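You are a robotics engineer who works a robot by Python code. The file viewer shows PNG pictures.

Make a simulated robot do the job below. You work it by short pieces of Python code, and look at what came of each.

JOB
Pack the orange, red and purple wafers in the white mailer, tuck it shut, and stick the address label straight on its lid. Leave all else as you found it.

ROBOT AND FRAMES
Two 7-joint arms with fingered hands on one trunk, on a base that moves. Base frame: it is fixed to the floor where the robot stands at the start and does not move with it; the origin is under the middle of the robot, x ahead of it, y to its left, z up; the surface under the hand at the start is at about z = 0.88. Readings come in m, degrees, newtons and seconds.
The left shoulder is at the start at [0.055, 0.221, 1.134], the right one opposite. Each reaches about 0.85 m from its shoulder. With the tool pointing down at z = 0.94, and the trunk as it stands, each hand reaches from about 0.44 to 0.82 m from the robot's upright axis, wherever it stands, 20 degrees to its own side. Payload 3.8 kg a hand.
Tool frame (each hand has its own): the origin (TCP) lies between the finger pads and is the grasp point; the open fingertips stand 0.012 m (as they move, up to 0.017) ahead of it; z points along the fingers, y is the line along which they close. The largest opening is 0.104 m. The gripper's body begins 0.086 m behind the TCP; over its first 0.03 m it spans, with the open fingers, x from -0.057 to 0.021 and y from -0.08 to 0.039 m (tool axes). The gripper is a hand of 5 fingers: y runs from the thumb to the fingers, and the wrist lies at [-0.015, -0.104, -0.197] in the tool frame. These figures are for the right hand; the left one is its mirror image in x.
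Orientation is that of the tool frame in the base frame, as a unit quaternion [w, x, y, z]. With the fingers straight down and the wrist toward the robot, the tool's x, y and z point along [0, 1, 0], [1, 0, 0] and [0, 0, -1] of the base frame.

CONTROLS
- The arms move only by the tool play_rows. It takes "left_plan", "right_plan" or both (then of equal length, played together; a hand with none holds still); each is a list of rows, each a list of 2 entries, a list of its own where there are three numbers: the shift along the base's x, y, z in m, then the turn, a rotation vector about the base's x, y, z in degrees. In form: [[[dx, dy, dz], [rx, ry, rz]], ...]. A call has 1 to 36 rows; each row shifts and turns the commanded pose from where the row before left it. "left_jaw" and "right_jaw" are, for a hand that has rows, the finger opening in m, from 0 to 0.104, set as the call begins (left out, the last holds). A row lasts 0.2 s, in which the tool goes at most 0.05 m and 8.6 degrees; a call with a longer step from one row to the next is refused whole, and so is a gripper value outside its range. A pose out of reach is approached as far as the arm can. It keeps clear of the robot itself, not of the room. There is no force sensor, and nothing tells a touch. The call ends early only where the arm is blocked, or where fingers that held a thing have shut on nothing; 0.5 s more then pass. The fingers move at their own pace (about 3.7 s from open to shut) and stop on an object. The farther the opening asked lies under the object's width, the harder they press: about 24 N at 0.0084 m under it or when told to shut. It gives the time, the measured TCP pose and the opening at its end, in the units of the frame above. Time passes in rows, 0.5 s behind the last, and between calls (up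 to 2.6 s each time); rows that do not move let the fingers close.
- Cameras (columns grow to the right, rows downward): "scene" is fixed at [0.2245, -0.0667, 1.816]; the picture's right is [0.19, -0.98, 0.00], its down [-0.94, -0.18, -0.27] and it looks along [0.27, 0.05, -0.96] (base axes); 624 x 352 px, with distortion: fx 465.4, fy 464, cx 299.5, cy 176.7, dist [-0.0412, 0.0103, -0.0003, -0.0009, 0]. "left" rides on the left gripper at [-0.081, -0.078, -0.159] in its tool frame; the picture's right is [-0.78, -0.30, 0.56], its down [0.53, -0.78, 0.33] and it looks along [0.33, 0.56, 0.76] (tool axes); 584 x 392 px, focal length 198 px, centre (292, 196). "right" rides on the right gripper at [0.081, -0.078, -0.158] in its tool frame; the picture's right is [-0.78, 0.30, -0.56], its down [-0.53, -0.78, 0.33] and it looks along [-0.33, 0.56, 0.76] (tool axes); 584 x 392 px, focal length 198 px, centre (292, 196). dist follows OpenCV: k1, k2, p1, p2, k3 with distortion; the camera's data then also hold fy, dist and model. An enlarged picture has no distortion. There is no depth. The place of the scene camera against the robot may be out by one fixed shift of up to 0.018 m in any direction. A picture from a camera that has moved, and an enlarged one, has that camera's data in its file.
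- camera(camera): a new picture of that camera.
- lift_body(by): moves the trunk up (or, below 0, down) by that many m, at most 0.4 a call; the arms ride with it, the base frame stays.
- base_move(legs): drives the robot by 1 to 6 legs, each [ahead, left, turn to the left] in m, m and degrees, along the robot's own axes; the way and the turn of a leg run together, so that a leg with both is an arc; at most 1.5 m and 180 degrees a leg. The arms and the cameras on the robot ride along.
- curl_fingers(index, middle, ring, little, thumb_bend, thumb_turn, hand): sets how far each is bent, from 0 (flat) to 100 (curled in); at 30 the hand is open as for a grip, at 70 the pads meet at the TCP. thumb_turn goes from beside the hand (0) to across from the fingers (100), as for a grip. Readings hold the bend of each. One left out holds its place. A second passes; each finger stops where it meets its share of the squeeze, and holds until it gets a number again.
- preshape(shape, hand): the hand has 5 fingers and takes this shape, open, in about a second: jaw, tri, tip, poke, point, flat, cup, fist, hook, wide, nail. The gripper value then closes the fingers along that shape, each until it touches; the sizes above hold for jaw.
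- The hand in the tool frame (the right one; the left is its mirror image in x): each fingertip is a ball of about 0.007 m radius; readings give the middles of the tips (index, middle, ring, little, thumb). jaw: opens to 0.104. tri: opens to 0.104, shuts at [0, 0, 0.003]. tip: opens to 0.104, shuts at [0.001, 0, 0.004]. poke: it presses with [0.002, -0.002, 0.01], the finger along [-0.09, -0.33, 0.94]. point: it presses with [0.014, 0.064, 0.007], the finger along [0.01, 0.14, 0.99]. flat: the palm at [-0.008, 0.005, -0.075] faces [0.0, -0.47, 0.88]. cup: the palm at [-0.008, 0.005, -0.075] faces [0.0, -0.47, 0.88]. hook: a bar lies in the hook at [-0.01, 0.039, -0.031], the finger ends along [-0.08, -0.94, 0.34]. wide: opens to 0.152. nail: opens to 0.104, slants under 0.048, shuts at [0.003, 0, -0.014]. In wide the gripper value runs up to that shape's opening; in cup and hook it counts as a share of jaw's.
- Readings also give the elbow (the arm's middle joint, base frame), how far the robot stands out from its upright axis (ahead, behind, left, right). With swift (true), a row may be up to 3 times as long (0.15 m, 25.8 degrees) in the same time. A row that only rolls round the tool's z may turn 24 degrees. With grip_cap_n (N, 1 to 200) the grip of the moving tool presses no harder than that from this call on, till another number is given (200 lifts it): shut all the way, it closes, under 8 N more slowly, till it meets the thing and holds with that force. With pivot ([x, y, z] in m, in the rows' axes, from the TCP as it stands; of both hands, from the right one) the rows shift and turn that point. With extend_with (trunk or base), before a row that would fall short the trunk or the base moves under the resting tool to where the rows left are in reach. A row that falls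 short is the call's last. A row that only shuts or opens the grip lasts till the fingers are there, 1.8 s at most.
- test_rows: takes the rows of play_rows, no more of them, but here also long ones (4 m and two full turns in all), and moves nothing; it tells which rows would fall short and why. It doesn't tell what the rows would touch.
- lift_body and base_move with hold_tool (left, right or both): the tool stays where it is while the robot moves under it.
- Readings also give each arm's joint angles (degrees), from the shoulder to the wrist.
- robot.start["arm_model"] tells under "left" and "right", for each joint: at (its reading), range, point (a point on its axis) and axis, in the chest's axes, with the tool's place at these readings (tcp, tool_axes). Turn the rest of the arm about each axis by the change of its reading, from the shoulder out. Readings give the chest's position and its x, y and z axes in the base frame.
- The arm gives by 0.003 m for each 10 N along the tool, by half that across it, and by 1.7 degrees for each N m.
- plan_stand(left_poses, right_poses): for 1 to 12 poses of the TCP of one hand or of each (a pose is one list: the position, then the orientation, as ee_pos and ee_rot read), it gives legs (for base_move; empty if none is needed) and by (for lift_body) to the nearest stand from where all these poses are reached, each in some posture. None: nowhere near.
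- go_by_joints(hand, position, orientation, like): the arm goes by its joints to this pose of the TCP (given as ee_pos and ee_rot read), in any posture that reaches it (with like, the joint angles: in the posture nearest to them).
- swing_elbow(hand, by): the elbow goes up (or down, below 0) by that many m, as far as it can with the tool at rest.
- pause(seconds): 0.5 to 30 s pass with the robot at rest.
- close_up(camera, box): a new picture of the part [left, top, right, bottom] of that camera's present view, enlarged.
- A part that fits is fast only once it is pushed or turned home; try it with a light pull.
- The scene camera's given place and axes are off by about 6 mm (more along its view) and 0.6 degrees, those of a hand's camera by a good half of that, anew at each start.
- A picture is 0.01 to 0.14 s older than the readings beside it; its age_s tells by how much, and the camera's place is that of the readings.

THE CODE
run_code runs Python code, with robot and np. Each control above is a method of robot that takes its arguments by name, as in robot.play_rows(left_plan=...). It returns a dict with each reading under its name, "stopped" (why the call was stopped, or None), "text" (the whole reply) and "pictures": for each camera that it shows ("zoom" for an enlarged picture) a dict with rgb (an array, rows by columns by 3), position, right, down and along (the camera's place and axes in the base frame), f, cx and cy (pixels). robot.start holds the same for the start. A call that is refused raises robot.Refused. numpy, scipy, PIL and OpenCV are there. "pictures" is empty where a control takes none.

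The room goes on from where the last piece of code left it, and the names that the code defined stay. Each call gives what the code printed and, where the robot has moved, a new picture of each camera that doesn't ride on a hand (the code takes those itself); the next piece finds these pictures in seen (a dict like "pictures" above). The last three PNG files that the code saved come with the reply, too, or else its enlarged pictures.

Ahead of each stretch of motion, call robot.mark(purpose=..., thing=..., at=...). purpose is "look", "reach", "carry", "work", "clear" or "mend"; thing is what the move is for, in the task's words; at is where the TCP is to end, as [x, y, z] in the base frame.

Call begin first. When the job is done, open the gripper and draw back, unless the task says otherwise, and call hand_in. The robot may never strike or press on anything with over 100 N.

Request:
begin()

```text
The code runs in /workdir/runs/start0.
time: 0.0
left_ee_pos: [0.4402, 0.2283, 1.1178]
left_ee_rot: [0.0, 0.707, 0.707, 0.001]
left_width: 0.1036
left_shape: jaw
left_bend: [30.0, 30.0, 30.0, 30.0, 30.0, 97.0]
left_fingertips: [[-0.0066, 0.0578, 0.0025], [0.0109, 0.0591, 0.0038], [0.0283, 0.0591, 0.0001], [0.0422, 0.0574, -0.0188], [-0.0005, -0.0593, 0.0026]]
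left_joint angles: [78.0, 58.1, -30.1, 126.0, 71.1, -110.0, 49.4]
left_elbow: [0.2184, 0.4616, 1.0981]
right_ee_pos: [0.4636, -0.2595, 1.1707]
right_ee_rot: [0.0, 0.707, 0.707, 0.0]
right_width: 0.1036
right_shape: jaw
right_bend: [30.0, 30.0, 30.0, 30.0, 30.0, 97.0]
right_fingertips: [[0.0058, 0.0586, 0.0037], [-0.0114, 0.0584, 0.0038], [-0.0277, 0.0586, 0.0006], [-0.0423, 0.0564, -0.0195], [-0.0001, -0.0591, 0.0012]]
right_joint angles: [88.8, 57.3, -33.7, 114.3, -106.8, 111.5, -138.3]
right_elbow: [0.2266, -0.4573, 1.1272]
trunk travel left (down, up): [-0.213, 0.244]
robot x, y, heading: [0.0014, -0.0014, -0.0]
stands out: [0.54, 0.316, 0.54, 0.538]
chest position: [0.0155, 0.0009, 1.139]
chest axes: [[0.9878, 0.0, -0.1558], [0.0, 1.0, 0.0], [0.1558, 0.0, 0.9878]]
at 0 s; pictures: scene
```

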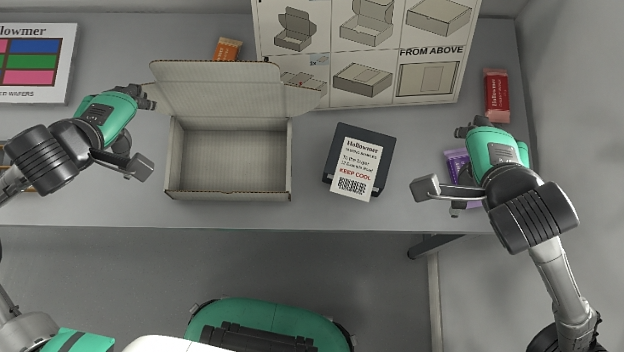

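```python
from PIL import Image
import cv2, json
print(robot.start.keys())
print(robot.start['pictures']['scene'].keys())
for k,v in robot.start['pictures']['scene'].items():
    if k!='rgb': print(k,v)
print(robot.start['arm_model'])
def save(p,name): Image.fromarray(p['rgb']).save(name)
z1=robot.close_up(camera='scene',box=[240,0,490,120])
print(z1['pictures'].keys()); print(z1['text'])
save(z1['pictures']['zoom'],'card.png')
z2=robot.close_up(camera='scene',box=[130,30,350,220]); save(z2['pictures']['zoom'],'box.png')
z3=robot.close_up(camera='scene',box=[310,60,540,220]); save(z3['pictures']['zoom'],'lab.png')
```

```text
dict_keys(['stopped', 'text', 'time', 'left_ee_pos', 'left_ee_rot', 'left_width', 'left_shape', 'left_bend', 'left_fingertips', 'left_joint angles', 'left_elbow', 'right_ee_pos', 'right_ee_rot', 'right_width', 'right_shape', 'right_bend', 'right_fingertips', 'right_joint angles', 'right_elbow', 'trunk travel left (down, up)', 'robot x, y, heading', 'stands out', 'chest position', 'chest axes', 'pictures', 'arm_model'])
dict_keys(['position', 'right', 'down', 'along', 'f', 'cx', 'cy', 'fy', 'dist', 'model', 'age_s', 'rgb'])
position [ 0.2245 -0.0667  1.816 ]
right [ 0.1903 -0.9817  0.    ]
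down [-0.9447 -0.1831 -0.2722]
along [ 0.2672  0.0518 -0.9622]
f 465.4
cx 299.5
cy 176.7
fy 464.0
dist [-0.0412  0.0103 -0.0003 -0.0009  0.    ]
model radial
age_s 0.096
{'left': {'at': [77.98, 58.09, -30.13, 125.97, 71.06, -110.03, 49.43], 'range': [[-66.0, 170.0], [-23.0, 147.0], [-147.0, 147.0], [2.0, 144.0], [-164.0, 164.0], [-115.0, 115.0], [-172.0, 172.0]], 'point': [[0.0397, 0.1521, 0.0002], [0.0397, 0.2211, 0.0002], [0.085, 0.2955, -0.0094], [0.2083, 0.4612, -0.0095], [0.2499, 0.402, 0.0721], [0.2899, 0.2429, 0.2232], [0.3294, 0.2429, 0.185]], 'axis': [[0.0, -1.0, 0.0], [0.2081, 0.0, 0.9781], [-0.517, -0.8489, 0.11], [0.6137, -0.4571, -0.6437], [-0.1793, 0.7133, -0.6775], [-0.528, -0.6509, -0.5455], [-0.7185, -0.0001, 0.6956]], 'slides': [False, False, False, False, False, False, False], 'tcp': [0.4237, 0.2279, 0.0446], 'tool_axes': [[-0.0005, 1.0, -0.0004], [0.9879, 0.0006, 0.1552], [0.1552, -0.0003, -0.9879]]}, 'right': {'at': [88.76, 57.35, -33.66, 114.32, -106.81, 111.51, -138.29], 'range': [[-66.0, 170.0], [-23.0, 147.0], [-147.0, 147.0], [2.0, 144.0], [-164.0, 164.0], [-115.0, 115.0], [-172.0, 172.0]], 'point': [[0.0397, -0.1521, 0.0002], [0.0397, -0.2211, 0.0002], [0.0869, -0.2949, -0.0008], [0.2115, -0.4581, 0.0212], [0.255, -0.4122, 0.11], [0.3039, -0.2741, 0.2782], [0.3434, -0.2741, 0.2399]], 'axis': [[0.0, -1.0, 0.0], [-0.0214, 0.0, -0.9998], [0.5394, -0.842, -0.0116], [-0.6888, -0.4491, 0.5691], [0.2192, 0.6192, 0.754], [-0.4623, 0.7465, -0.4786], [0.7189, -0.0004, -0.6951]], 'slides': [False, False, False, False, False, False, False], 'tcp': [0.4378, -0.2592, 0.0996], 'tool_axes': [[0.0002, 1.0, -0.0003], [0.9878, -0.0002, 0.1558], [0.1558, -0.0003, -0.9878]]}}
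dict_keys(['zoom'])
2.47 times; it has an f, cx and cy of its own
at 0 s; pictures: card.png, box.png, lab.png
```

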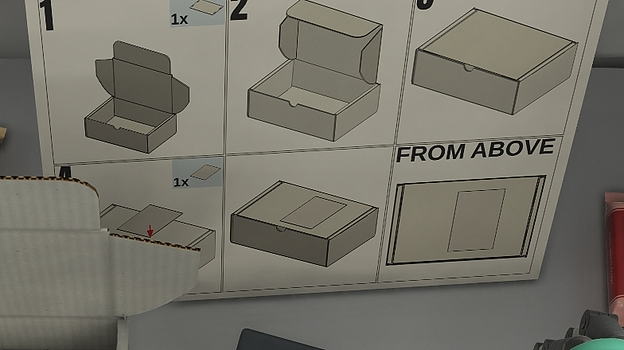

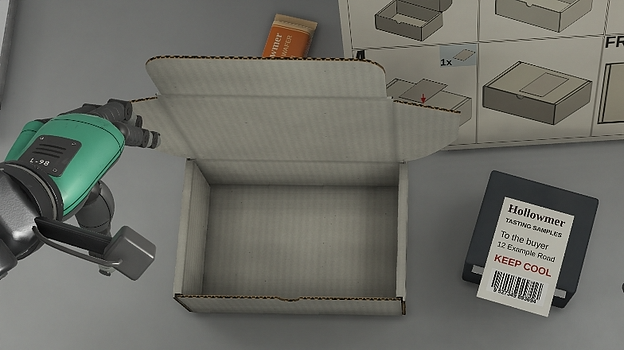

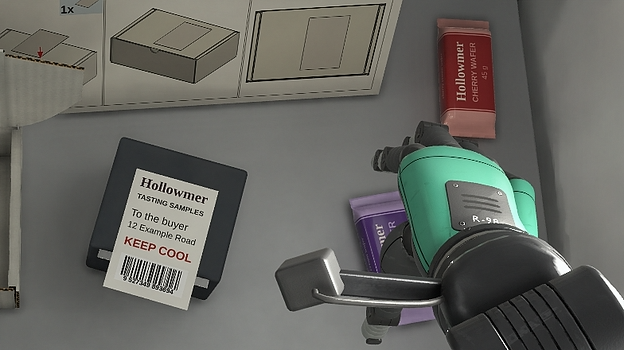

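```python
L=robot.camera(camera='left'); R=robot.camera(camera='right')
print(L['pictures'].keys())
def up(p,name,s=2): Image.fromarray(p['rgb']).resize((p['rgb'].shape[1]*s,p['rgb'].shape[0]*s),Image.LANCZOS).save(name)
up(L['pictures']['left'],'l.png'); up(R['pictures']['right'],'r.png')
up(robot.start['pictures']['scene'],'s.png')
for k,v in L['pictures']['left'].items():
    if k!='rgb': print(k,v)
for k,v in R['pictures']['right'].items():
    if k!='rgb': print(k,v)
```

```text
dict_keys(['left'])
position [0.3617 0.148  1.277 ]
right [-0.2957 -0.7758 -0.5573]
down [-0.7776  0.5344 -0.3313]
along [ 0.5549  0.3355 -0.7613]
f 198.0
cx 292.0
cy 196.0
age_s 0.096
position [ 0.3847 -0.1775  1.3274]
right [ 0.2956 -0.7763  0.5568]
down [-0.7774 -0.5343 -0.332 ]
along [ 0.5552 -0.3347 -0.7614]
f 198.0
cx 292.0
cy 196.0
age_s 0.098
at 0 s; pictures: l.png, r.png, s.png
```

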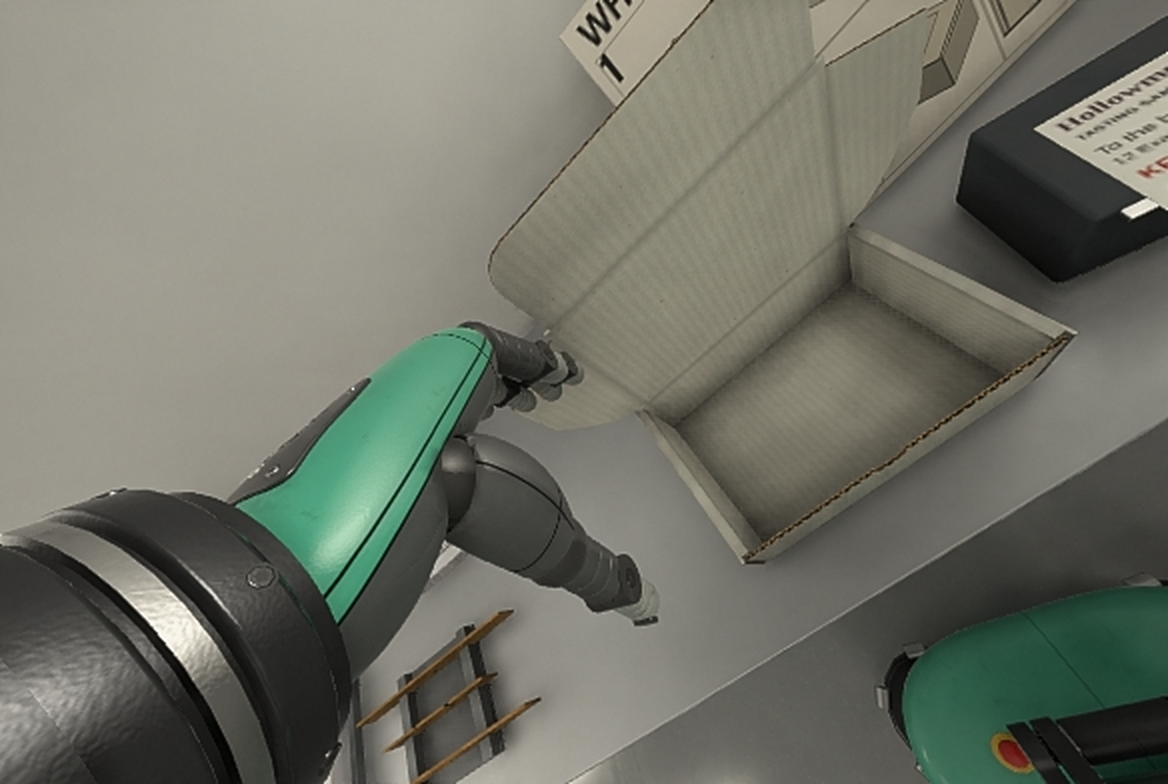

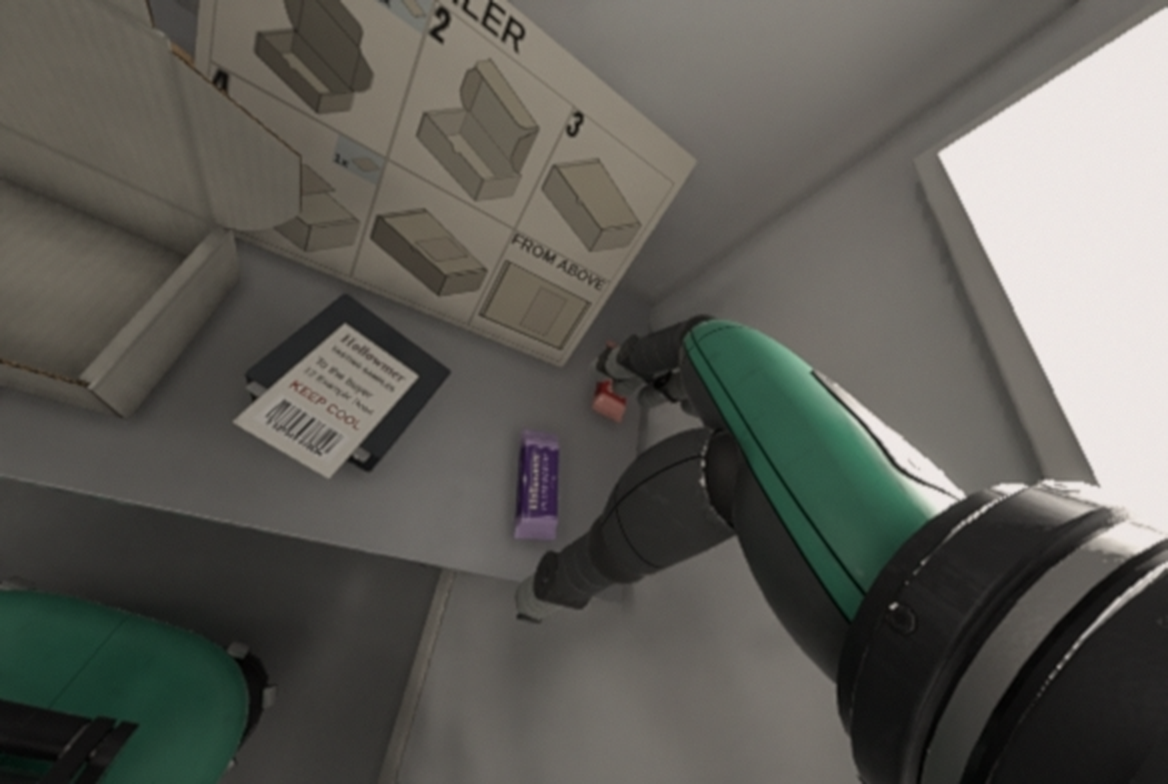

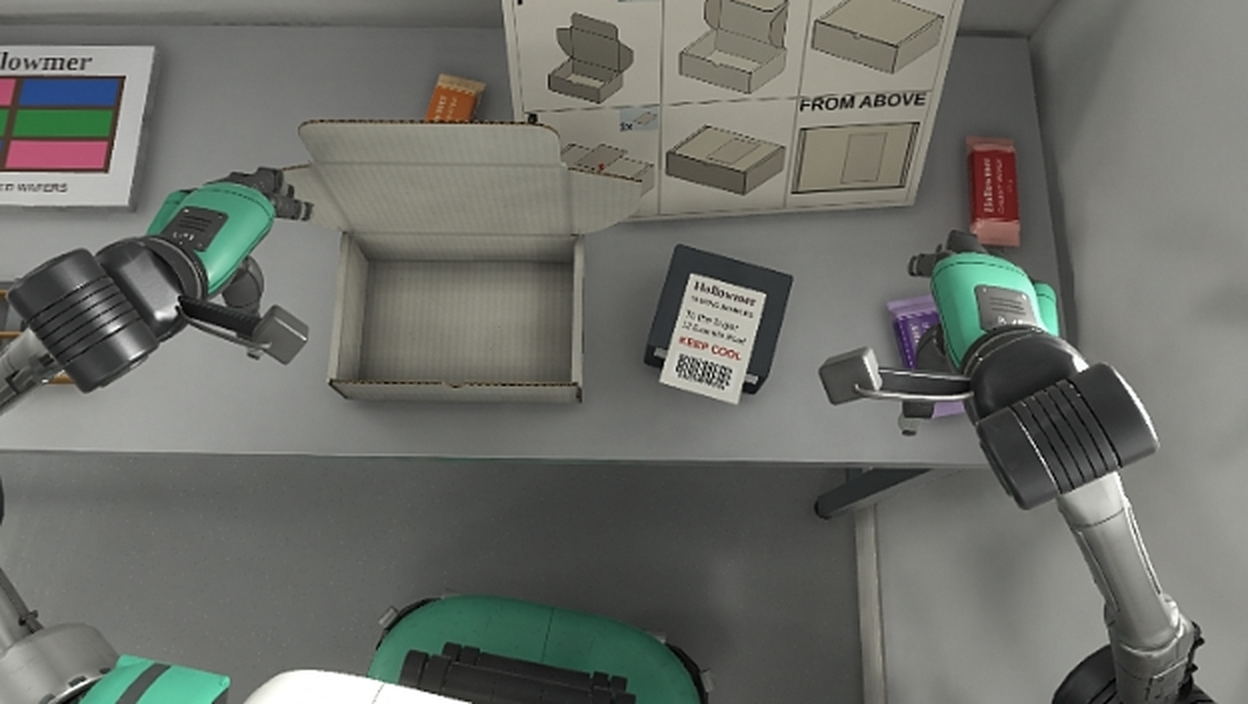

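```python
def zoom(cam,box,name=None,s=2):
    p=robot.close_up(camera=cam,box=box)['pictures']['zoom']
    if name: up(p,name,s)
    return p
def ray(p,u,v):
    f=p['f']; fy=p.get('fy',f) or f
    if p.get('dist') is not None and np.any(np.array(p['dist'])!=0):
        K=np.array([[f,0,p['cx']],[0,fy,p['cy']],[0,0,1.]])
        x,y=cv2.undistortPoints(np.array([[[u,v]]],float),K,np.array(p['dist'],float))[0,0]
    else: x=(u-p['cx'])/f; y=(v-p['cy'])/fy
    d=np.array(p['along'])+x*np.array(p['right'])+y*np.array(p['down'])
    return np.array(p['position']),d/np.linalg.norm(d)
def onz(p,u,v,z):
    o,d=ray(p,u,v); return o+d*(z-o[2])/d[2]
def proj(p,X):
    d=np.array(X)-np.array(p['position']); z=d@p['along']; x=d@p['right']/z; y=d@p['down']/z
    f=p['f']; fy=p.get('fy',f) or f
    if p.get('dist') is not None:
        k1,k2,p1,p2,k3=p['dist']; r2=x*x+y*y; c=1+k1*r2+k2*r2*r2
        x,y=x*c+2*p1*x*y+p2*(r2+2*x*x), y*c+p1*(r2+2*y*y)+2*p2*x*y
    return np.array([p['cx']+f*x,p['cy']+fy*y])
def tri(obs):
    A=np.zeros((3,3));b=np.zeros(3);rs=[ray(*o) for o in obs]
    for o,d in rs:
        M=np.eye(3)-np.outer(d,d);A+=M;b+=M@o
    X=np.linalg.solve(A,b)
    return X,[float(np.linalg.norm(np.cross(X-o,d))) for o,d in rs]
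np.set_printoptions(precision=4,suppress=True)
S0=robot.start['pictures']['scene']; L0=L['pictures']['left']; R0=R['pictures']['right']
zb=zoom('scene',[130,45,340,215],'zb.png')
print({k:v for k,v in zb.items() if k!='rgb'}, zb['rgb'].shape)
zl=zoom('left',[230,0,584,300],'zl.png')
print({k:v for k,v in zl.items() if k!='rgb'}, zl['rgb'].shape)
zr=zoom('right',[0,0,350,260],'zr.png')
```

```text
{'position': array([ 0.2245, -0.0667,  1.816 ]), 'right': array([ 0.1903, -0.9817,  0.    ]), 'down': array([-0.9447, -0.1831, -0.2722]), 'along': array([ 0.2672,  0.0518, -0.9622]), 'f': 949.2, 'cx': 444.5, 'cy': 271.3, 'age_s': 0.096} (350, 624, 3)
{'position': array([0.3617, 0.148 , 1.277 ]), 'right': array([-0.2957, -0.7758, -0.5573]), 'down': array([-0.7776,  0.5344, -0.3313]), 'along': array([ 0.5549,  0.3355, -0.7613]), 'f': 258.7, 'cx': 202.5, 'cy': 256.1, 'age_s': 0.096} (392, 584, 3)
at 0 s; pictures: zb.png, zl.png, zr.png
```

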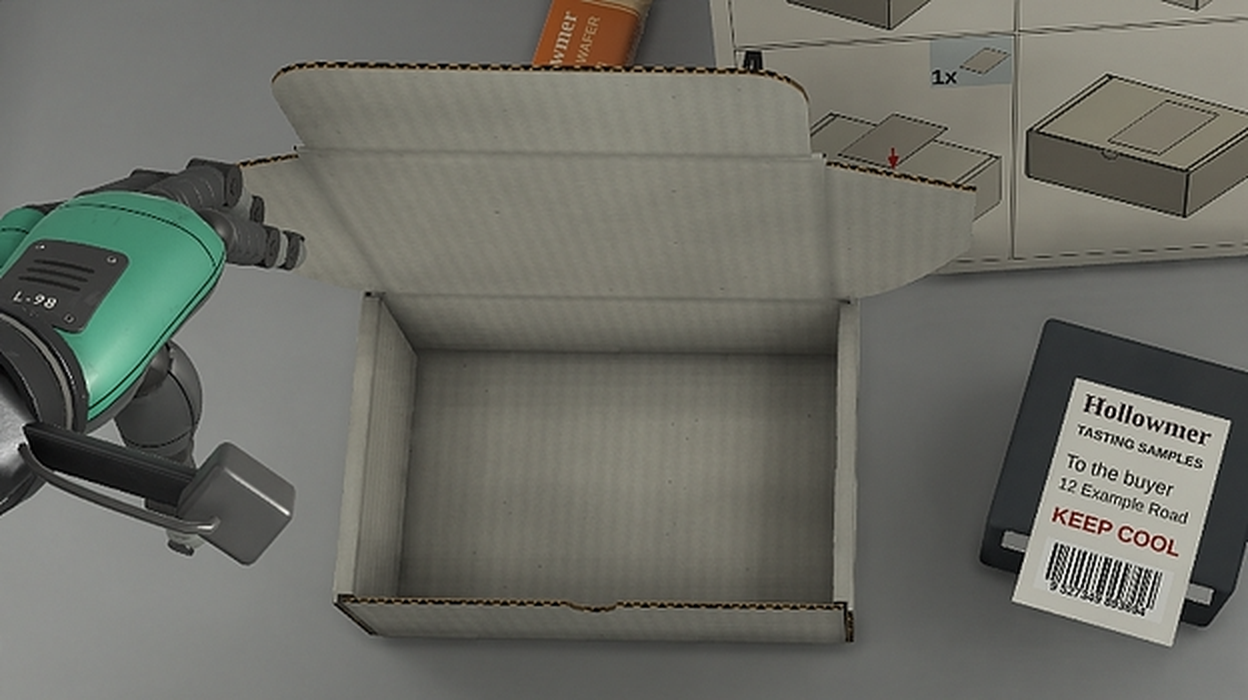

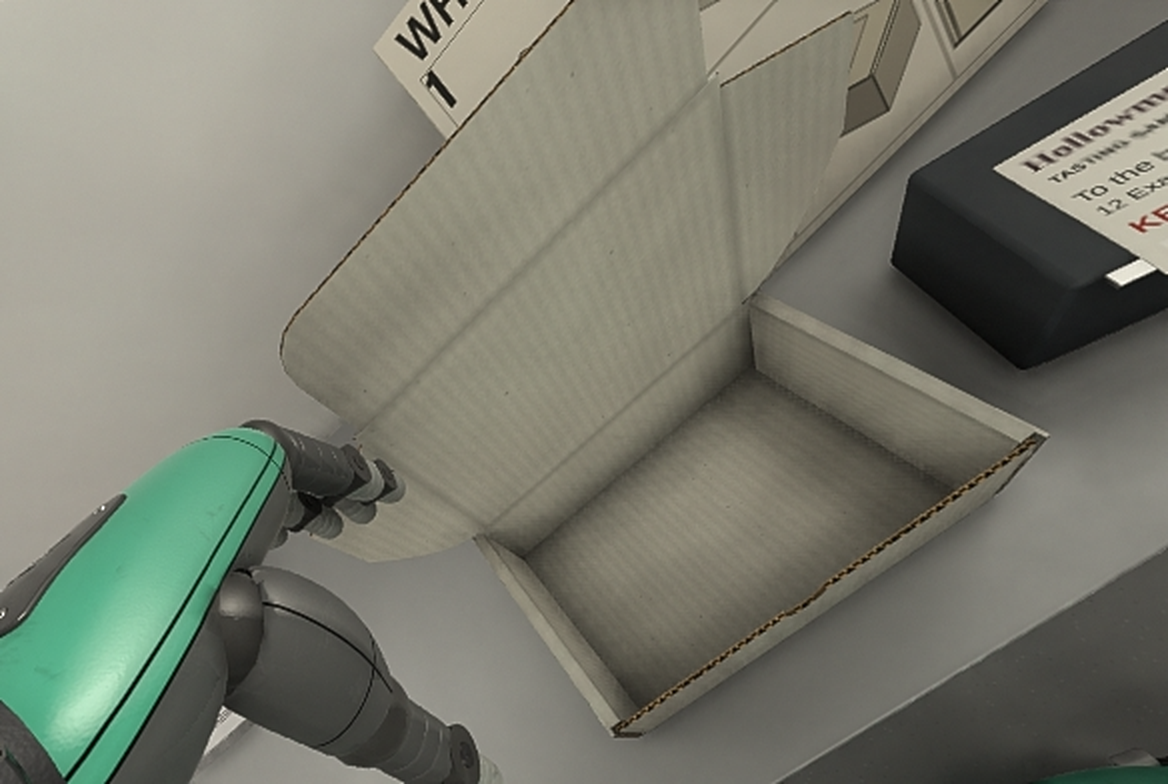

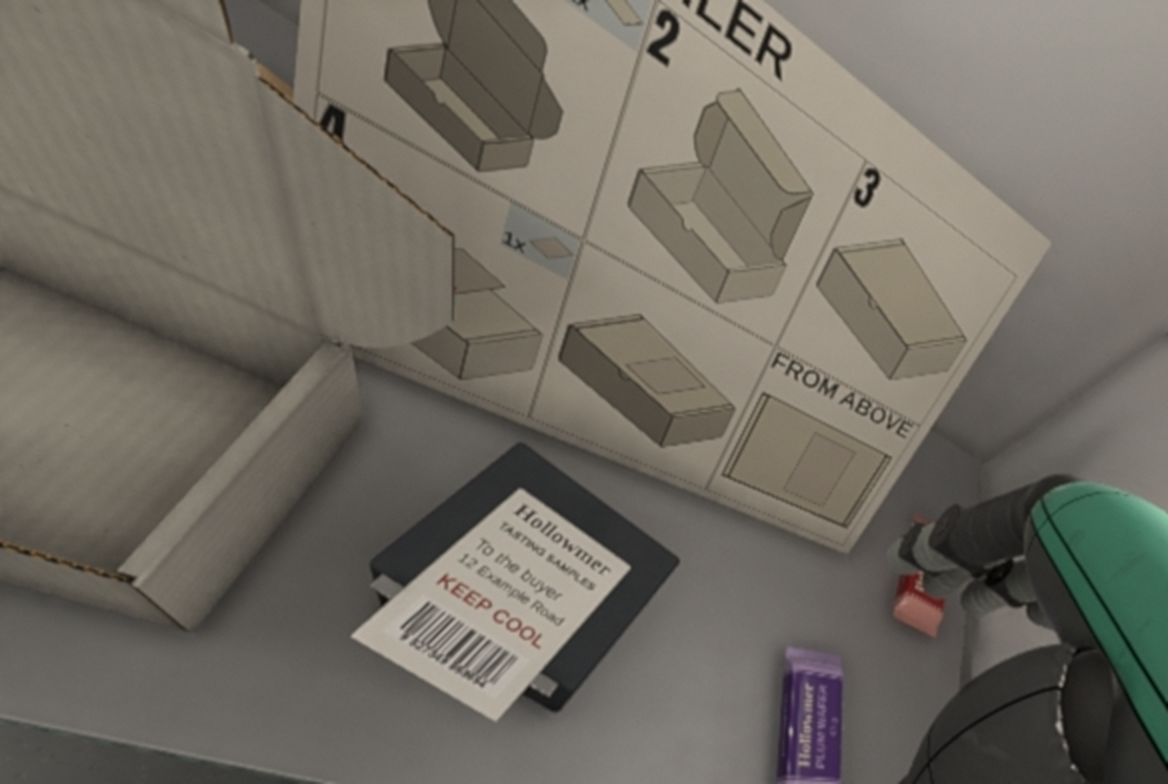

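```python
def T(name,*obs,s=2):
    X,r=tri([(p,(u+.5)/s-.5,(v+.5)/s-.5) for p,u,v in obs]); print(name,X,np.round(r,4)); return X
A=T('FR top',(zb,852,603),(zl,1047,436),(zr,135,586))
T('FR top LR',(zl,1047,436),(zr,135,586))
B=T('FL top',(zb,334,598),(zl,613,733))
C=T('BR top',(zb,859,300),(zl,760,291),(zr,352,348))
T('BR top LR',(zl,760,291),(zr,352,348))
D=T('lid TR',(zb,822,154),(zl,717,73),(zr,252,55))
E=T('wing R',(zb,975,188),(zl,851,13),(zr,453,236))
T('wing R LR',(zl,851,13),(zr,453,236))
F=T('BL top',(zb,364,293),(zl,474,537))
G=T('lid TL',(zb,298,148),(zl,356,437))
H=T('FR bot',(zb,853,641),(zr,190,630))
T('floor BL',(zb,416,349),(zl,524,555)); T('floor BR',(zb,836,354),(zl,755,368))
T('label TL',(zb,1075,378),(zr,520,488),(zl,994,166))
T('label TL LR',(zr,520,488),(zl,994,166))
T('label TL SR',(zb,1075,378),(zr,520,488))
T('label TR',(zb,1231,420),(zr,630,566))
T('label BR',(zb,1172,646),(zr,496,720))
T('label BL',(zb,1012,602),(zr,352,636))
T('tuck TL',(zb,273,82),(zl,281,350))
zc=zoom('scene',[385,40,475,105],'zc.png')
zd=zoom('scene',[318,115,402,210],'zd.png')
ze=zoom('right',[110,135,235,245],'ze.png')
```

```text
FR top [ 0.4323 -0.0119  0.9557] [0.0032 0.0019 0.0026]
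FR top LR [ 0.4327 -0.0138  0.9552] [0.0014 0.0014]
FL top [0.3854 0.2159 0.9864] [0.0044 0.0044]
BR top [0.5832 0.0136 0.9565] [0.0044 0.0026 0.0041]
BR top LR [0.5848 0.0113 0.9555] [0.0024 0.0024]
lid TR [0.5808 0.0269 1.1063] [0.0037 0.0023 0.0028]
wing R [ 0.5921 -0.0357  1.0769] [0.0029 0.0019 0.0026]
wing R LR [ 0.5929 -0.0376  1.0764] [0.0015 0.0015]
BL top [0.5235 0.2378 0.9938] [0.004 0.004]
lid TL [0.5397 0.2371 1.1098] [0.0045 0.0045]
FR bot [ 0.4358 -0.0064  0.8639] [0.0019 0.0019]
floor BL [0.5137 0.2215 0.9543] [0.0033 0.0033]
floor BR [0.5693 0.0277 0.9032] [0.0026 0.0026]
label TL [ 0.5619 -0.0953  0.9607] [0.0035 0.0035 0.001 ]
label TL LR [ 0.5639 -0.0975  0.9593] [0.0016 0.0016]
label TL SR [ 0.5678 -0.0939  0.9483] [0.0031 0.0031]
label TR [ 0.5559 -0.1707  0.9598] [0.0029 0.0029]
label BR [ 0.4501 -0.1612  0.9211] [0.0021 0.0021]
label BL [ 0.4548 -0.0817  0.9327] [0.0026 0.0026]
tuck TL [0.5363 0.2247 1.1735] [0.0057 0.0057]
at 0 s; pictures: zc.png, zd.png, ze.png
```

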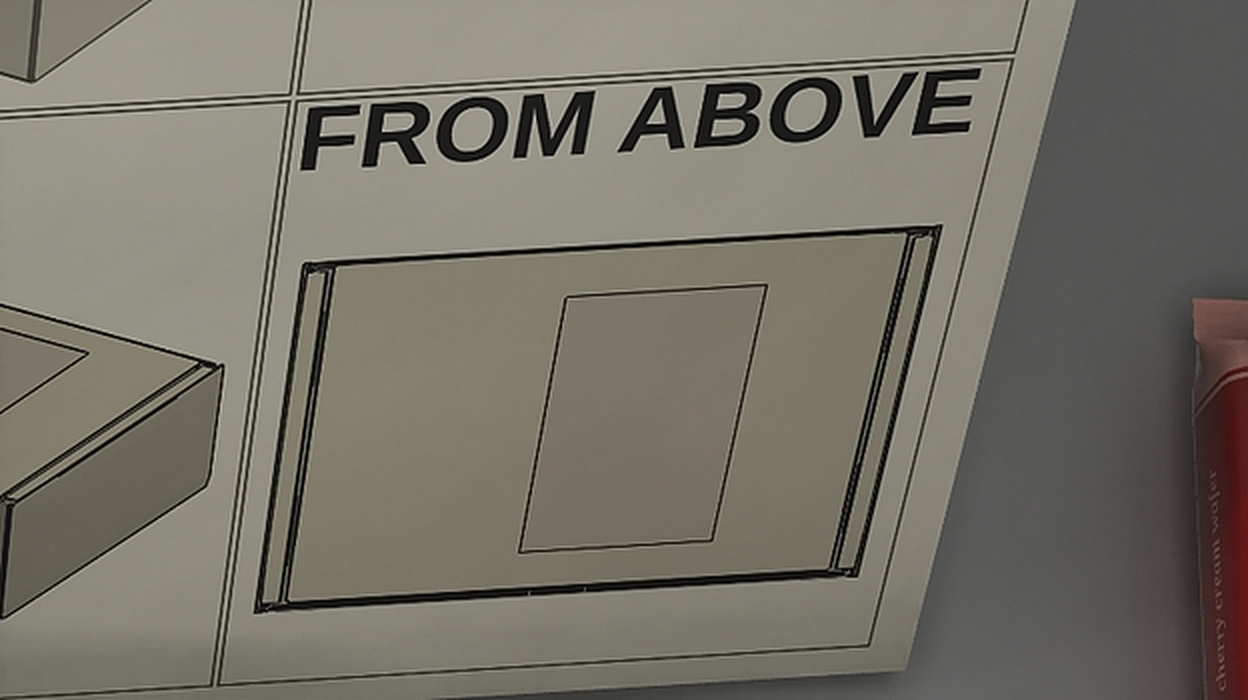

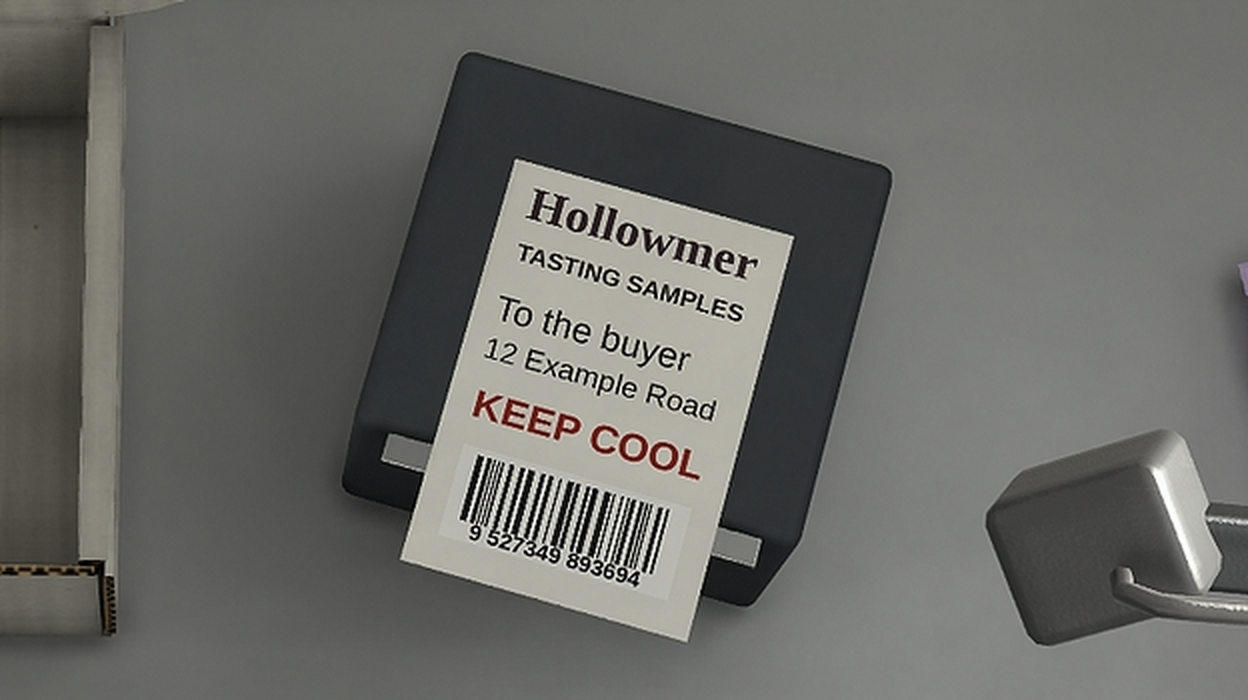

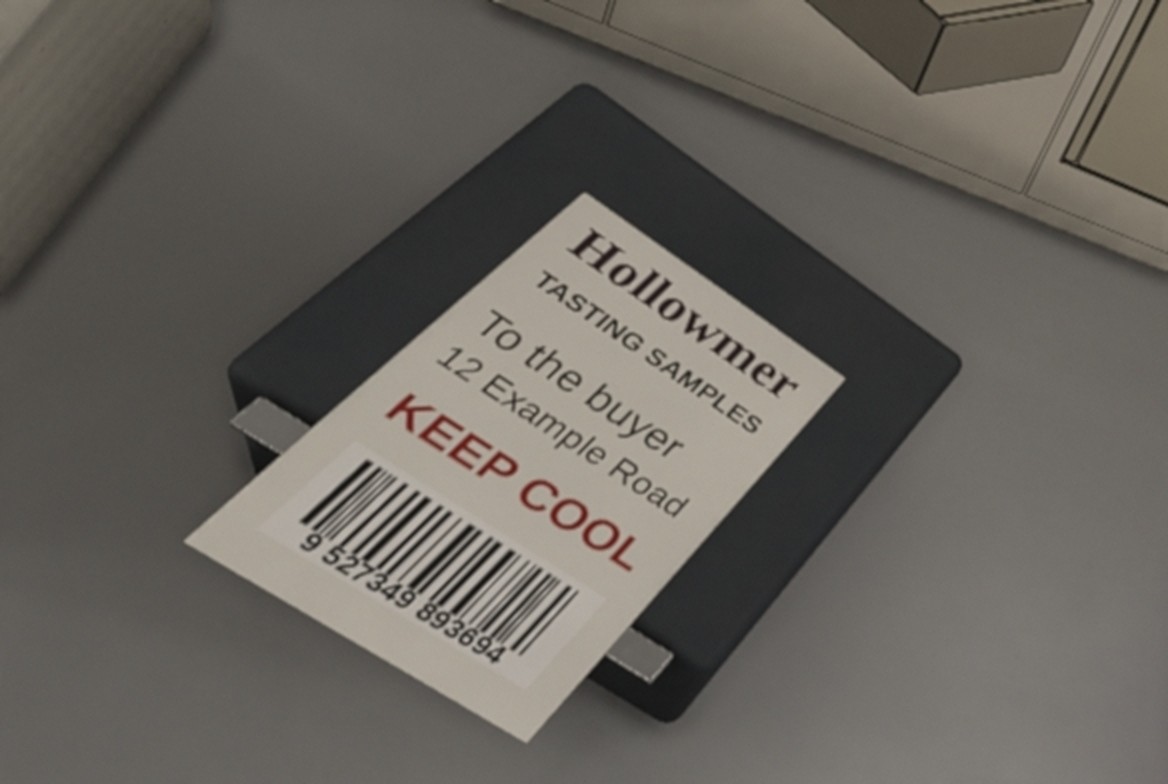

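```python
zo=zoom('scene',[195,10,295,80],'zo.png')
zp=zoom('scene',[420,55,560,225],'zp.png')
zq=zoom('right',[220,130,380,310],'zq.png')
for n,(U,V,z) in dict(tabBR=(1028,38,.88),tabR2=(1075,330,.88),tabF1=(100,451,.88),tabF2=(960,464,.88),tabB1=(200,27,.88),tabB2=(490,29,.88),wallfloor=(856,520,0),wallfloor2=(866,700,0),cardBR=(916,204,.88),cardB2=(640,220,.88),basefront=(480,597,.25),rack=(20,330,.9),giftbox=(132,208,.9),giftbox2=(155,46,.9)).items():
    print(n,onz(S0,U/2,V/2,z))
```

```text
tabBR [ 0.959  -0.4375  0.88  ]
tabR2 [ 0.6063 -0.5091  0.88  ]
tabF1 [0.2846 0.4659 0.88  ]
tabF2 [ 0.4391 -0.3997  0.88  ]
tabB1 [0.7876 0.5196 0.88  ]
tabB2 [0.8474 0.1834 0.88  ]
wallfloor [ 0.493  -0.5224 -0.    ]
wallfloor2 [ 0.1666 -0.5813  0.    ]
cardBR [ 0.7194 -0.3268  0.88  ]
cardB2 [ 0.6418 -0.0314  0.88  ]
basefront [0.2153 0.1293 0.25  ]
rack [0.3888 0.5807 0.9   ]
giftbox [0.5436 0.5092 0.9   ]
giftbox2 [0.7419 0.5504 0.9   ]
at 0 s; pictures: zo.png, zp.png, zq.png
```

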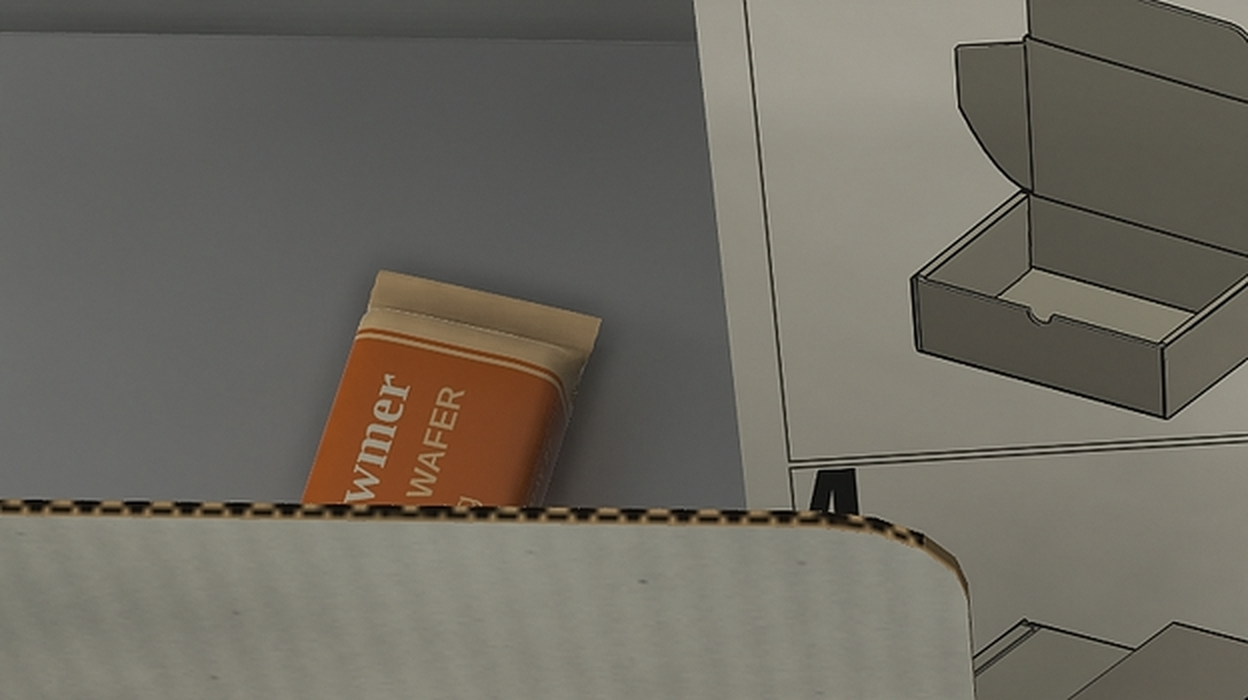

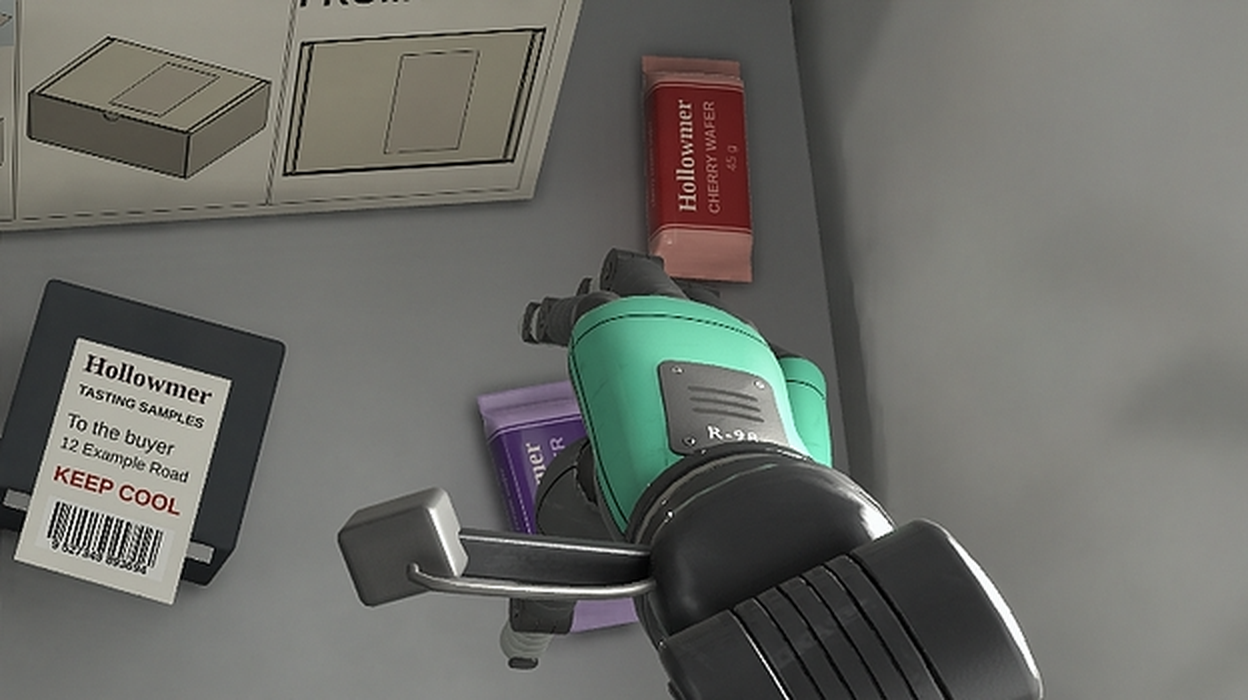

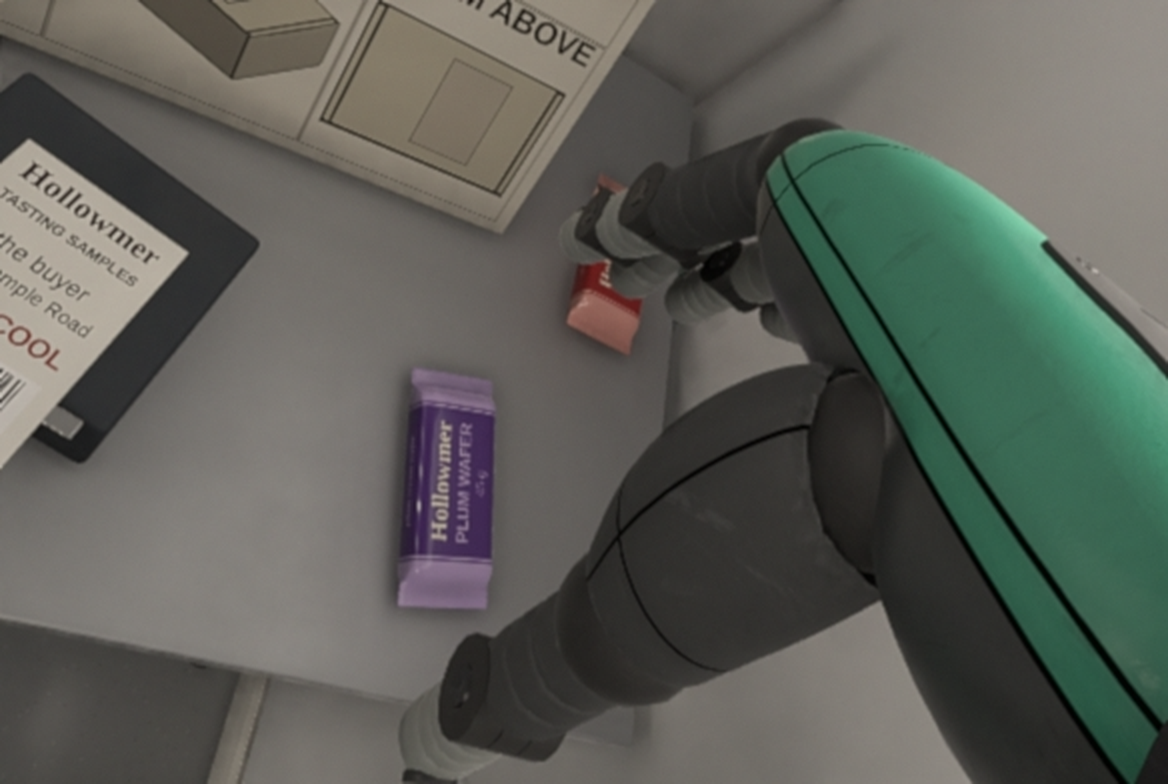

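```python
from scipy.spatial.transform import Rotation as Rot
from scipy.optimize import least_squares
def q2R(q): return Rot.from_quat([q[1],q[2],q[3],q[0]]).as_matrix()
def R2q(R):
    q=Rot.from_matrix(R).as_quat(); return [q[3],q[0],q[1],q[2]]
st=robot.start
def tips(st,h): return np.array(st[h+'_ee_pos'])+np.array(st[h+'_fingertips'])@q2R(st[h+'_ee_rot']).T
for h,p,n in (('right',zp,'zp'),('left',zb,'zb'),('right',zq,'zq'),('left',zl,'zl')):
    print(h,n,[np.round(proj(p,t)*2+.5) for t in tips(st,h)])
def Z(p,U,V,z,s=2): return onz(p,(U+.5)/s-.5,(V+.5)/s-.5,z)
print('red S',[Z(zp,*a,.89) for a in [(642,56),(738,62),(752,281),(655,273)]])
print('red R',[Z(zq,*a,.89) for a in [(600,175),(630,354),(567,323)]])
print('pur S',[Z(zp,*a,.89) for a in [(478,397),(565,383),(573,632),(635,621)]])
print('pur R',[Z(zq,*a,.89) for a in [(413,368),(492,380),(487,608),(398,606)]])
print('or S',[Z(zo,*a,.89) for a in [(380,269),(602,319),(302,502)]])
T('purTL',(zp,478,397),(zq,413,368));T('redBR',(zp,752,281),(zq,630,354));T('cardBR',(zp,533,198),(zq,502,233))
print('table right edge R',Z(zq,693,125,.88),Z(zq,665,410,.88),Z(zq,634,745,.88),'front',Z(zq,0,618,.88))
print('table right edge S',Z(zp,790,0,.88),Z(zp,845,440,.88))
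T('cardTR',(R0,696,160),(S0,990,-100))
print(ray(L0,280,19), ray(R0,348,80))
```

```text
right zp [array([544., 311.]), array([590., 320.]), array([638., 324.]), array([700., 317.]), array([530., 620.])]
left zb [array([314., 243.]), array([274., 234.]), array([229., 222.]), array([178., 199.]), array([216., 515.])]
right zq [array([590., 238.]), array([639., 275.]), array([691., 303.]), array([784., 314.]), array([450., 728.])]
left zl [array([388., 482.]), array([359., 503.]), array([325., 521.]), array([273., 527.]), array([478., 775.])]
red S [array([ 0.8089, -0.3716,  0.89  ]), array([ 0.8153, -0.4235,  0.89  ]), array([ 0.6872, -0.4398,  0.89  ]), array([ 0.682 , -0.3891,  0.89  ])]
red R [array([ 0.8149, -0.3753,  0.89  ]), array([ 0.696 , -0.4441,  0.89  ]), array([ 0.6879, -0.3906,  0.89  ])]
pur S [array([ 0.5951, -0.3046,  0.89  ]), array([ 0.6114, -0.3482,  0.89  ]), array([ 0.48  , -0.3647,  0.89  ]), array([ 0.4916, -0.3947,  0.89  ])]
pur R [array([ 0.6014, -0.3073,  0.89  ]), array([ 0.6219, -0.3557,  0.89  ]), array([ 0.5006, -0.4028,  0.89  ]), array([ 0.4811, -0.3536,  0.89  ])]
or S [array([0.7728, 0.2229, 0.89  ]), array([0.7698, 0.17  , 0.89  ]), array([0.7112, 0.2261, 0.89  ])]
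purTL [ 0.5685 -0.2876  0.9563] [0. 0.]
redBR [ 0.6729 -0.4263  0.9208] [0.0015 0.0015]
cardBR [ 0.7003 -0.3153  0.9139] [0.0004 0.0004]
table right edge R [ 0.9391 -0.4453  0.88  ] [ 0.6801 -0.4909  0.88  ] [ 0.4719 -0.529   0.88  ] front [ 0.4096 -0.1935  0.88  ]
table right edge S [ 0.8659 -0.4532  0.88  ] [ 0.6119 -0.4975  0.88  ]
cardTR [ 0.8973 -0.2918  1.1359] [0.0021 0.0021]
(array([0.3617, 0.148 , 1.277 ]), array([ 0.9443, -0.0709, -0.3213])) (array([ 0.3847, -0.1775,  1.3274]), array([ 0.9172, -0.2022, -0.3432]))
at 0 s; pictures: none, as the robot has not moved
```

```python
CAL={'scene':np.zeros(6),'left':np.zeros(6),'right':np.zeros(6)}
def fix(p,cam,c=None):
    c=CAL[cam] if c is None else c
    Rm=np.array([p['right'],p['down'],p['along']]).T
    R2=Rm@Rot.from_rotvec(c[3:]).as_matrix()
    q=dict(p); q['position']=np.array(p['position'])+Rm@c[:3]; q['right'],q['down'],q['along']=R2.T
    return q
for p,c in ((zb,'scene'),(zc,'scene'),(zd,'scene'),(zo,'scene'),(zp,'scene'),(S0,'scene'),(zl,'left'),(L0,'left'),(zr,'right'),(ze,'right'),(zq,'right'),(R0,'right')): p['cam']=c
pts={'FR':[(zb,852,603),(zl,1047,436),(zr,135,586)],'FL':[(zb,334,598),(zl,613,733)],
'BR':[(zb,859,300),(zl,760,291),(zr,352,348)],'BL':[(zb,364,293),(zl,474,537)],
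'lidTR':[(zb,822,154),(zl,717,73),(zr,252,55)],'wingR':[(zb,975,188),(zl,851,13),(zr,453,236)],'lidTL':[(zb,298,148),(zl,356,437)],
'lTL':[(zd,515,158),(ze,584,191),(zl,994,166)],'lTR':[(zd,795,236),(ze,846,379)],'lBR':[(zd,688,641),(ze,528,743)],'lBL':[(zd,400,559),(ze,184,541)],
'purTL':[(zp,478,397),(zq,413,368)],'redBR':[(zp,752,281),(zq,630,354)],'redTL':[(zp,642,56),(zq,600,175)],'cardBR':[(zp,533,198),(zq,502,233)],'FRb':[(zb,853,641),(zr,190,630)]}
ctrl=[(zp,523,647,tips(st,'right')[4]),(zp,534,321,tips(st,'right')[0]),(zb,185,535,tips(st,'left')[4]),(zb,292,249,tips(st,'left')[0])]
names=list(pts)
x0=np.concatenate([np.zeros(18)]+[tri([(p,(u+.5)/2-.5,(v+.5)/2-.5) for p,u,v in pts[n]])[0] for n in names])
def res(x):
    c={'scene':x[:6],'left':x[6:12],'right':x[12:18]}; P={n:x[18+3*i:21+3*i] for i,n in enumerate(names)}
    r=[x[:3]/.012,x[3:6]/.008,x[6:9]/.002,x[9:12]/.004,x[12:15]/.002,x[15:18]/.004]
    for n in names:
        for p,u,v in pts[n]:
            q=fix(p,p['cam'],c[p['cam']]); dist=np.linalg.norm(P[n]-q['position'])
            r.append((proj(q,P[n])-[(u+.5)/2-.5,(v+.5)/2-.5])/p['f']*dist/.001)
    for p,u,v,X in ctrl:
        q=fix(p,p['cam'],c[p['cam']]); r.append((proj(q,X)-[(u+.5)/2-.5,(v+.5)/2-.5])/p['f']*.7/.002)
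    for a,b in (('FR','FL'),('FR','BR'),('FR','BL'),('lidTR','lidTL'),('lTL','lTR'),('lBL','lBR'),('purTL','redBR'),('redTL','redBR')): r.append([(P[a][2]-P[b][2])/.001])
    r.append([(P['FRb'][2]-.88)/.005])
    return np.concatenate(r)
s=least_squares(res,x0,loss='soft_l1'); x=s.x
CAL={'scene':x[:6],'left':x[6:12],'right':x[12:18]}; print(CAL, s.cost)
P={n:x[18+3*i:21+3*i] for i,n in enumerate(names)}
for n in names: print(n,P[n])
def Z(p,U,V,z,s=2): return onz(fix(p,p['cam']),(U+.5)/s-.5,(V+.5)/s-.5,z)
print('red S',[Z(zp,*a,.89) for a in [(642,56),(738,62),(752,281),(655,273)]])
print('red R',[Z(zq,*a,.89) for a in [(600,175),(630,354),(567,323)]])
print('pur S',[Z(zp,*a,.89) for a in [(478,397)]])
print('pur R',[Z(zq,*a,.89) for a in [(413,368),(492,380),(487,608),(398,606)]])
print('or S',[Z(zo,*a,.89) for a in [(380,269),(602,319),(302,502)]])
```

```text
{'scene': array([ 0.003 , -0.0058,  0.0103, -0.0011,  0.0045, -0.0008]), 'left': array([-0.0012, -0.0017,  0.0007,  0.0006, -0.0019, -0.003 ]), 'right': array([ 0.0004,  0.    ,  0.0009, -0.001 ,  0.001 ,  0.0005])} 10.88871346221673
FR [ 0.4351 -0.0145  0.9544]
FL [0.3947 0.2207 0.9545]
BR [0.5877 0.011  0.9543]
BL [0.5456 0.2471 0.9545]
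lidTR [0.5845 0.0246 1.1054]
wingR [ 0.596  -0.0379  1.0757]
lidTL [0.5463 0.2351 1.1054]
lTL [ 0.5668 -0.0982  0.9581]
lTR [ 0.5591 -0.1744  0.9581]
lBR [ 0.4464 -0.1634  0.9542]
lBL [ 0.4536 -0.0872  0.9542]
purTL [ 0.5968 -0.3058  0.8997]
redBR [ 0.6881 -0.4391  0.8997]
redTL [ 0.8063 -0.3722  0.8996]
cardBR [ 0.7156 -0.324   0.8938]
FRb [ 0.4362 -0.0142  0.8834]
red S [array([ 0.813 , -0.3752,  0.89  ]), array([ 0.8194, -0.4268,  0.89  ]), array([ 0.6923, -0.443 ,  0.89  ]), array([ 0.6871, -0.3926,  0.89  ])]
red R [array([ 0.8149, -0.3767,  0.89  ]), array([ 0.696 , -0.4453,  0.89  ]), array([ 0.688 , -0.3918,  0.89  ])]
pur S [array([ 0.6006, -0.3085,  0.89  ])]
pur R [array([ 0.6016, -0.3085,  0.89  ]), array([ 0.6221, -0.3569,  0.89  ]), array([ 0.5008, -0.4038,  0.89  ]), array([ 0.4814, -0.3546,  0.89  ])]
or S [array([0.7757, 0.214 , 0.89  ]), array([0.7729, 0.1616, 0.89  ]), array([0.7148, 0.2171, 0.89  ])]
at 0 s; pictures: none, as the robot has not moved
```

```python
AM=robot.start['arm_model']
def fk(h,q,state):
    m=AM[h]; R=np.eye(3); t=np.zeros(3); Pts=[]
    for i in range(7):
        p=np.array(m['point'][i]); a=np.array(m['axis'][i]); a=a/np.linalg.norm(a)
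        Pts.append(R@p+t)
        Ri=Rot.from_rotvec(a*np.radians(q[i]-m['at'][i])).as_matrix()
        t=R@(p-Ri@p)+t; R=R@Ri
    C=np.array(state['chest axes']).T; c=np.array(state['chest position'])
    return c+C@(R@np.array(m['tcp'])+t), C@R@np.array(m['tool_axes']).T, np.array([c+C@p for p in Pts])
print(fk('left',st['left_joint angles'],st))
def Rz(a): return Rot.from_euler('z',a,degrees=True).as_matrix()
def Rax(ax,a): ax=np.array(ax,float); return Rot.from_rotvec(ax/np.linalg.norm(ax)*np.radians(a)).as_matrix()
RD=np.array([[0,1,0],[1,0,0],[0,0,-1.]]).T
def down(yaw): return Rz(yaw)@RD
def pose(p,R): return [float(a) for a in list(p)+list(R2q(R))]
def longrows(p0,R0,way):
    rows=[]
    for p,R in way:
        rows.append([list(map(float,np.array(p)-p0)),list(map(float,np.degrees(Rot.from_matrix(R@R0.T).as_rotvec())))]); p0=np.array(p);R0=R
    return rows
def cur(h): return np.array(st[h+'_ee_pos']),q2R(st[h+'_ee_rot'])
r=robot.test_rows(right_plan=longrows(*cur('right'),[([.551,-.355,1.0],down(-68.5)),([.551,-.355,.9],down(-68.5)),([.52,-.3,1.05],down(0)),([.49,.1,1.05],down(100)),([.49,.1,.9],down(100))]))
print(r)
for lp,rp in (([pose([.71,.191,.9],down(-93))],None),(None,[pose([.752,-.408,.9],down(-82.5))]),([pose([.71,.191,.9],down(-93)),pose([.48,.17,.9],down(-80))],[pose([.752,-.408,.9],down(-82.5)),pose([.551,-.355,.9],down(-68.5)),pose([.49,.1,.9],down(100))])):
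    kw={}
    if lp: kw['left_poses']=lp
    if rp: kw['right_poses']=rp
    print(robot.plan_stand(**kw))
```

```text
(array([0.4408, 0.2287, 1.1173]), array([[ 0.0007,  1.    ,  0.0003],
       [ 1.    , -0.0006, -0.0004],
       [-0.0004,  0.0003, -1.    ]]), array([[0.0547, 0.153 , 1.133 ],
       [0.0547, 0.222 , 1.133 ],
       [0.098 , 0.2964, 1.1165],
       [0.2197, 0.4621, 1.0972],
       [0.2735, 0.4029, 1.1714],
       [0.3364, 0.2438, 1.3145],
       [0.3695, 0.2438, 1.2706]]))
{'stopped': None, 'text': 'right hand would fall short: row 4, 5 (row 4: joint 7 at its end (1 is at the shoulder); short by 0.199 m and 50.0 degrees; another posture of the arm reaches the last pose; with extend_with the robot looks for a place from which the rows are in reach)\nright fingertips at the last pose, as now bent (base frame): [[0.474, 0.156, 0.896], [0.49, 0.16, 0.895], [0.507, 0.163, 0.899], [0.522, 0.164, 0.918], [0.5, 0.042, 0.897]]', 'right hand would fall short': 'row 4, 5 (row 4: joint 7 at its end (1 is at the shoulder); short by 0.199 m and 50.0 degrees; another posture of the arm reaches the last pose; with extend_with the robot looks for a place from which the rows are in reach)', 'right fingertips at the last pose, as now bent (base frame)': [[0.474, 0.156, 0.896], [0.49, 0.16, 0.895], [0.507, 0.163, 0.899], [0.522, 0.164, 0.918], [0.5, 0.042, 0.897]], 'pictures': {}}
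{'stopped': None, 'text': 'legs: [[0.15, 0.0, 0.0]]\nby: -0.1', 'legs': [[0.15, 0.0, 0.0]], 'by': -0.1, 'pictures': {}}
{'stopped': None, 'text': 'legs: [[0.15, 0.0, 0.0]]\nby: -0.1', 'legs': [[0.15, 0.0, 0.0]], 'by': -0.1, 'pictures': {}}
{'stopped': None, 'text': 'legs: [[0.15, 0.0, 0.0]]\nby: -0.1', 'legs': [[0.15, 0.0, 0.0]], 'by': -0.1, 'pictures': {}}
at 0 s; pictures: scene
```

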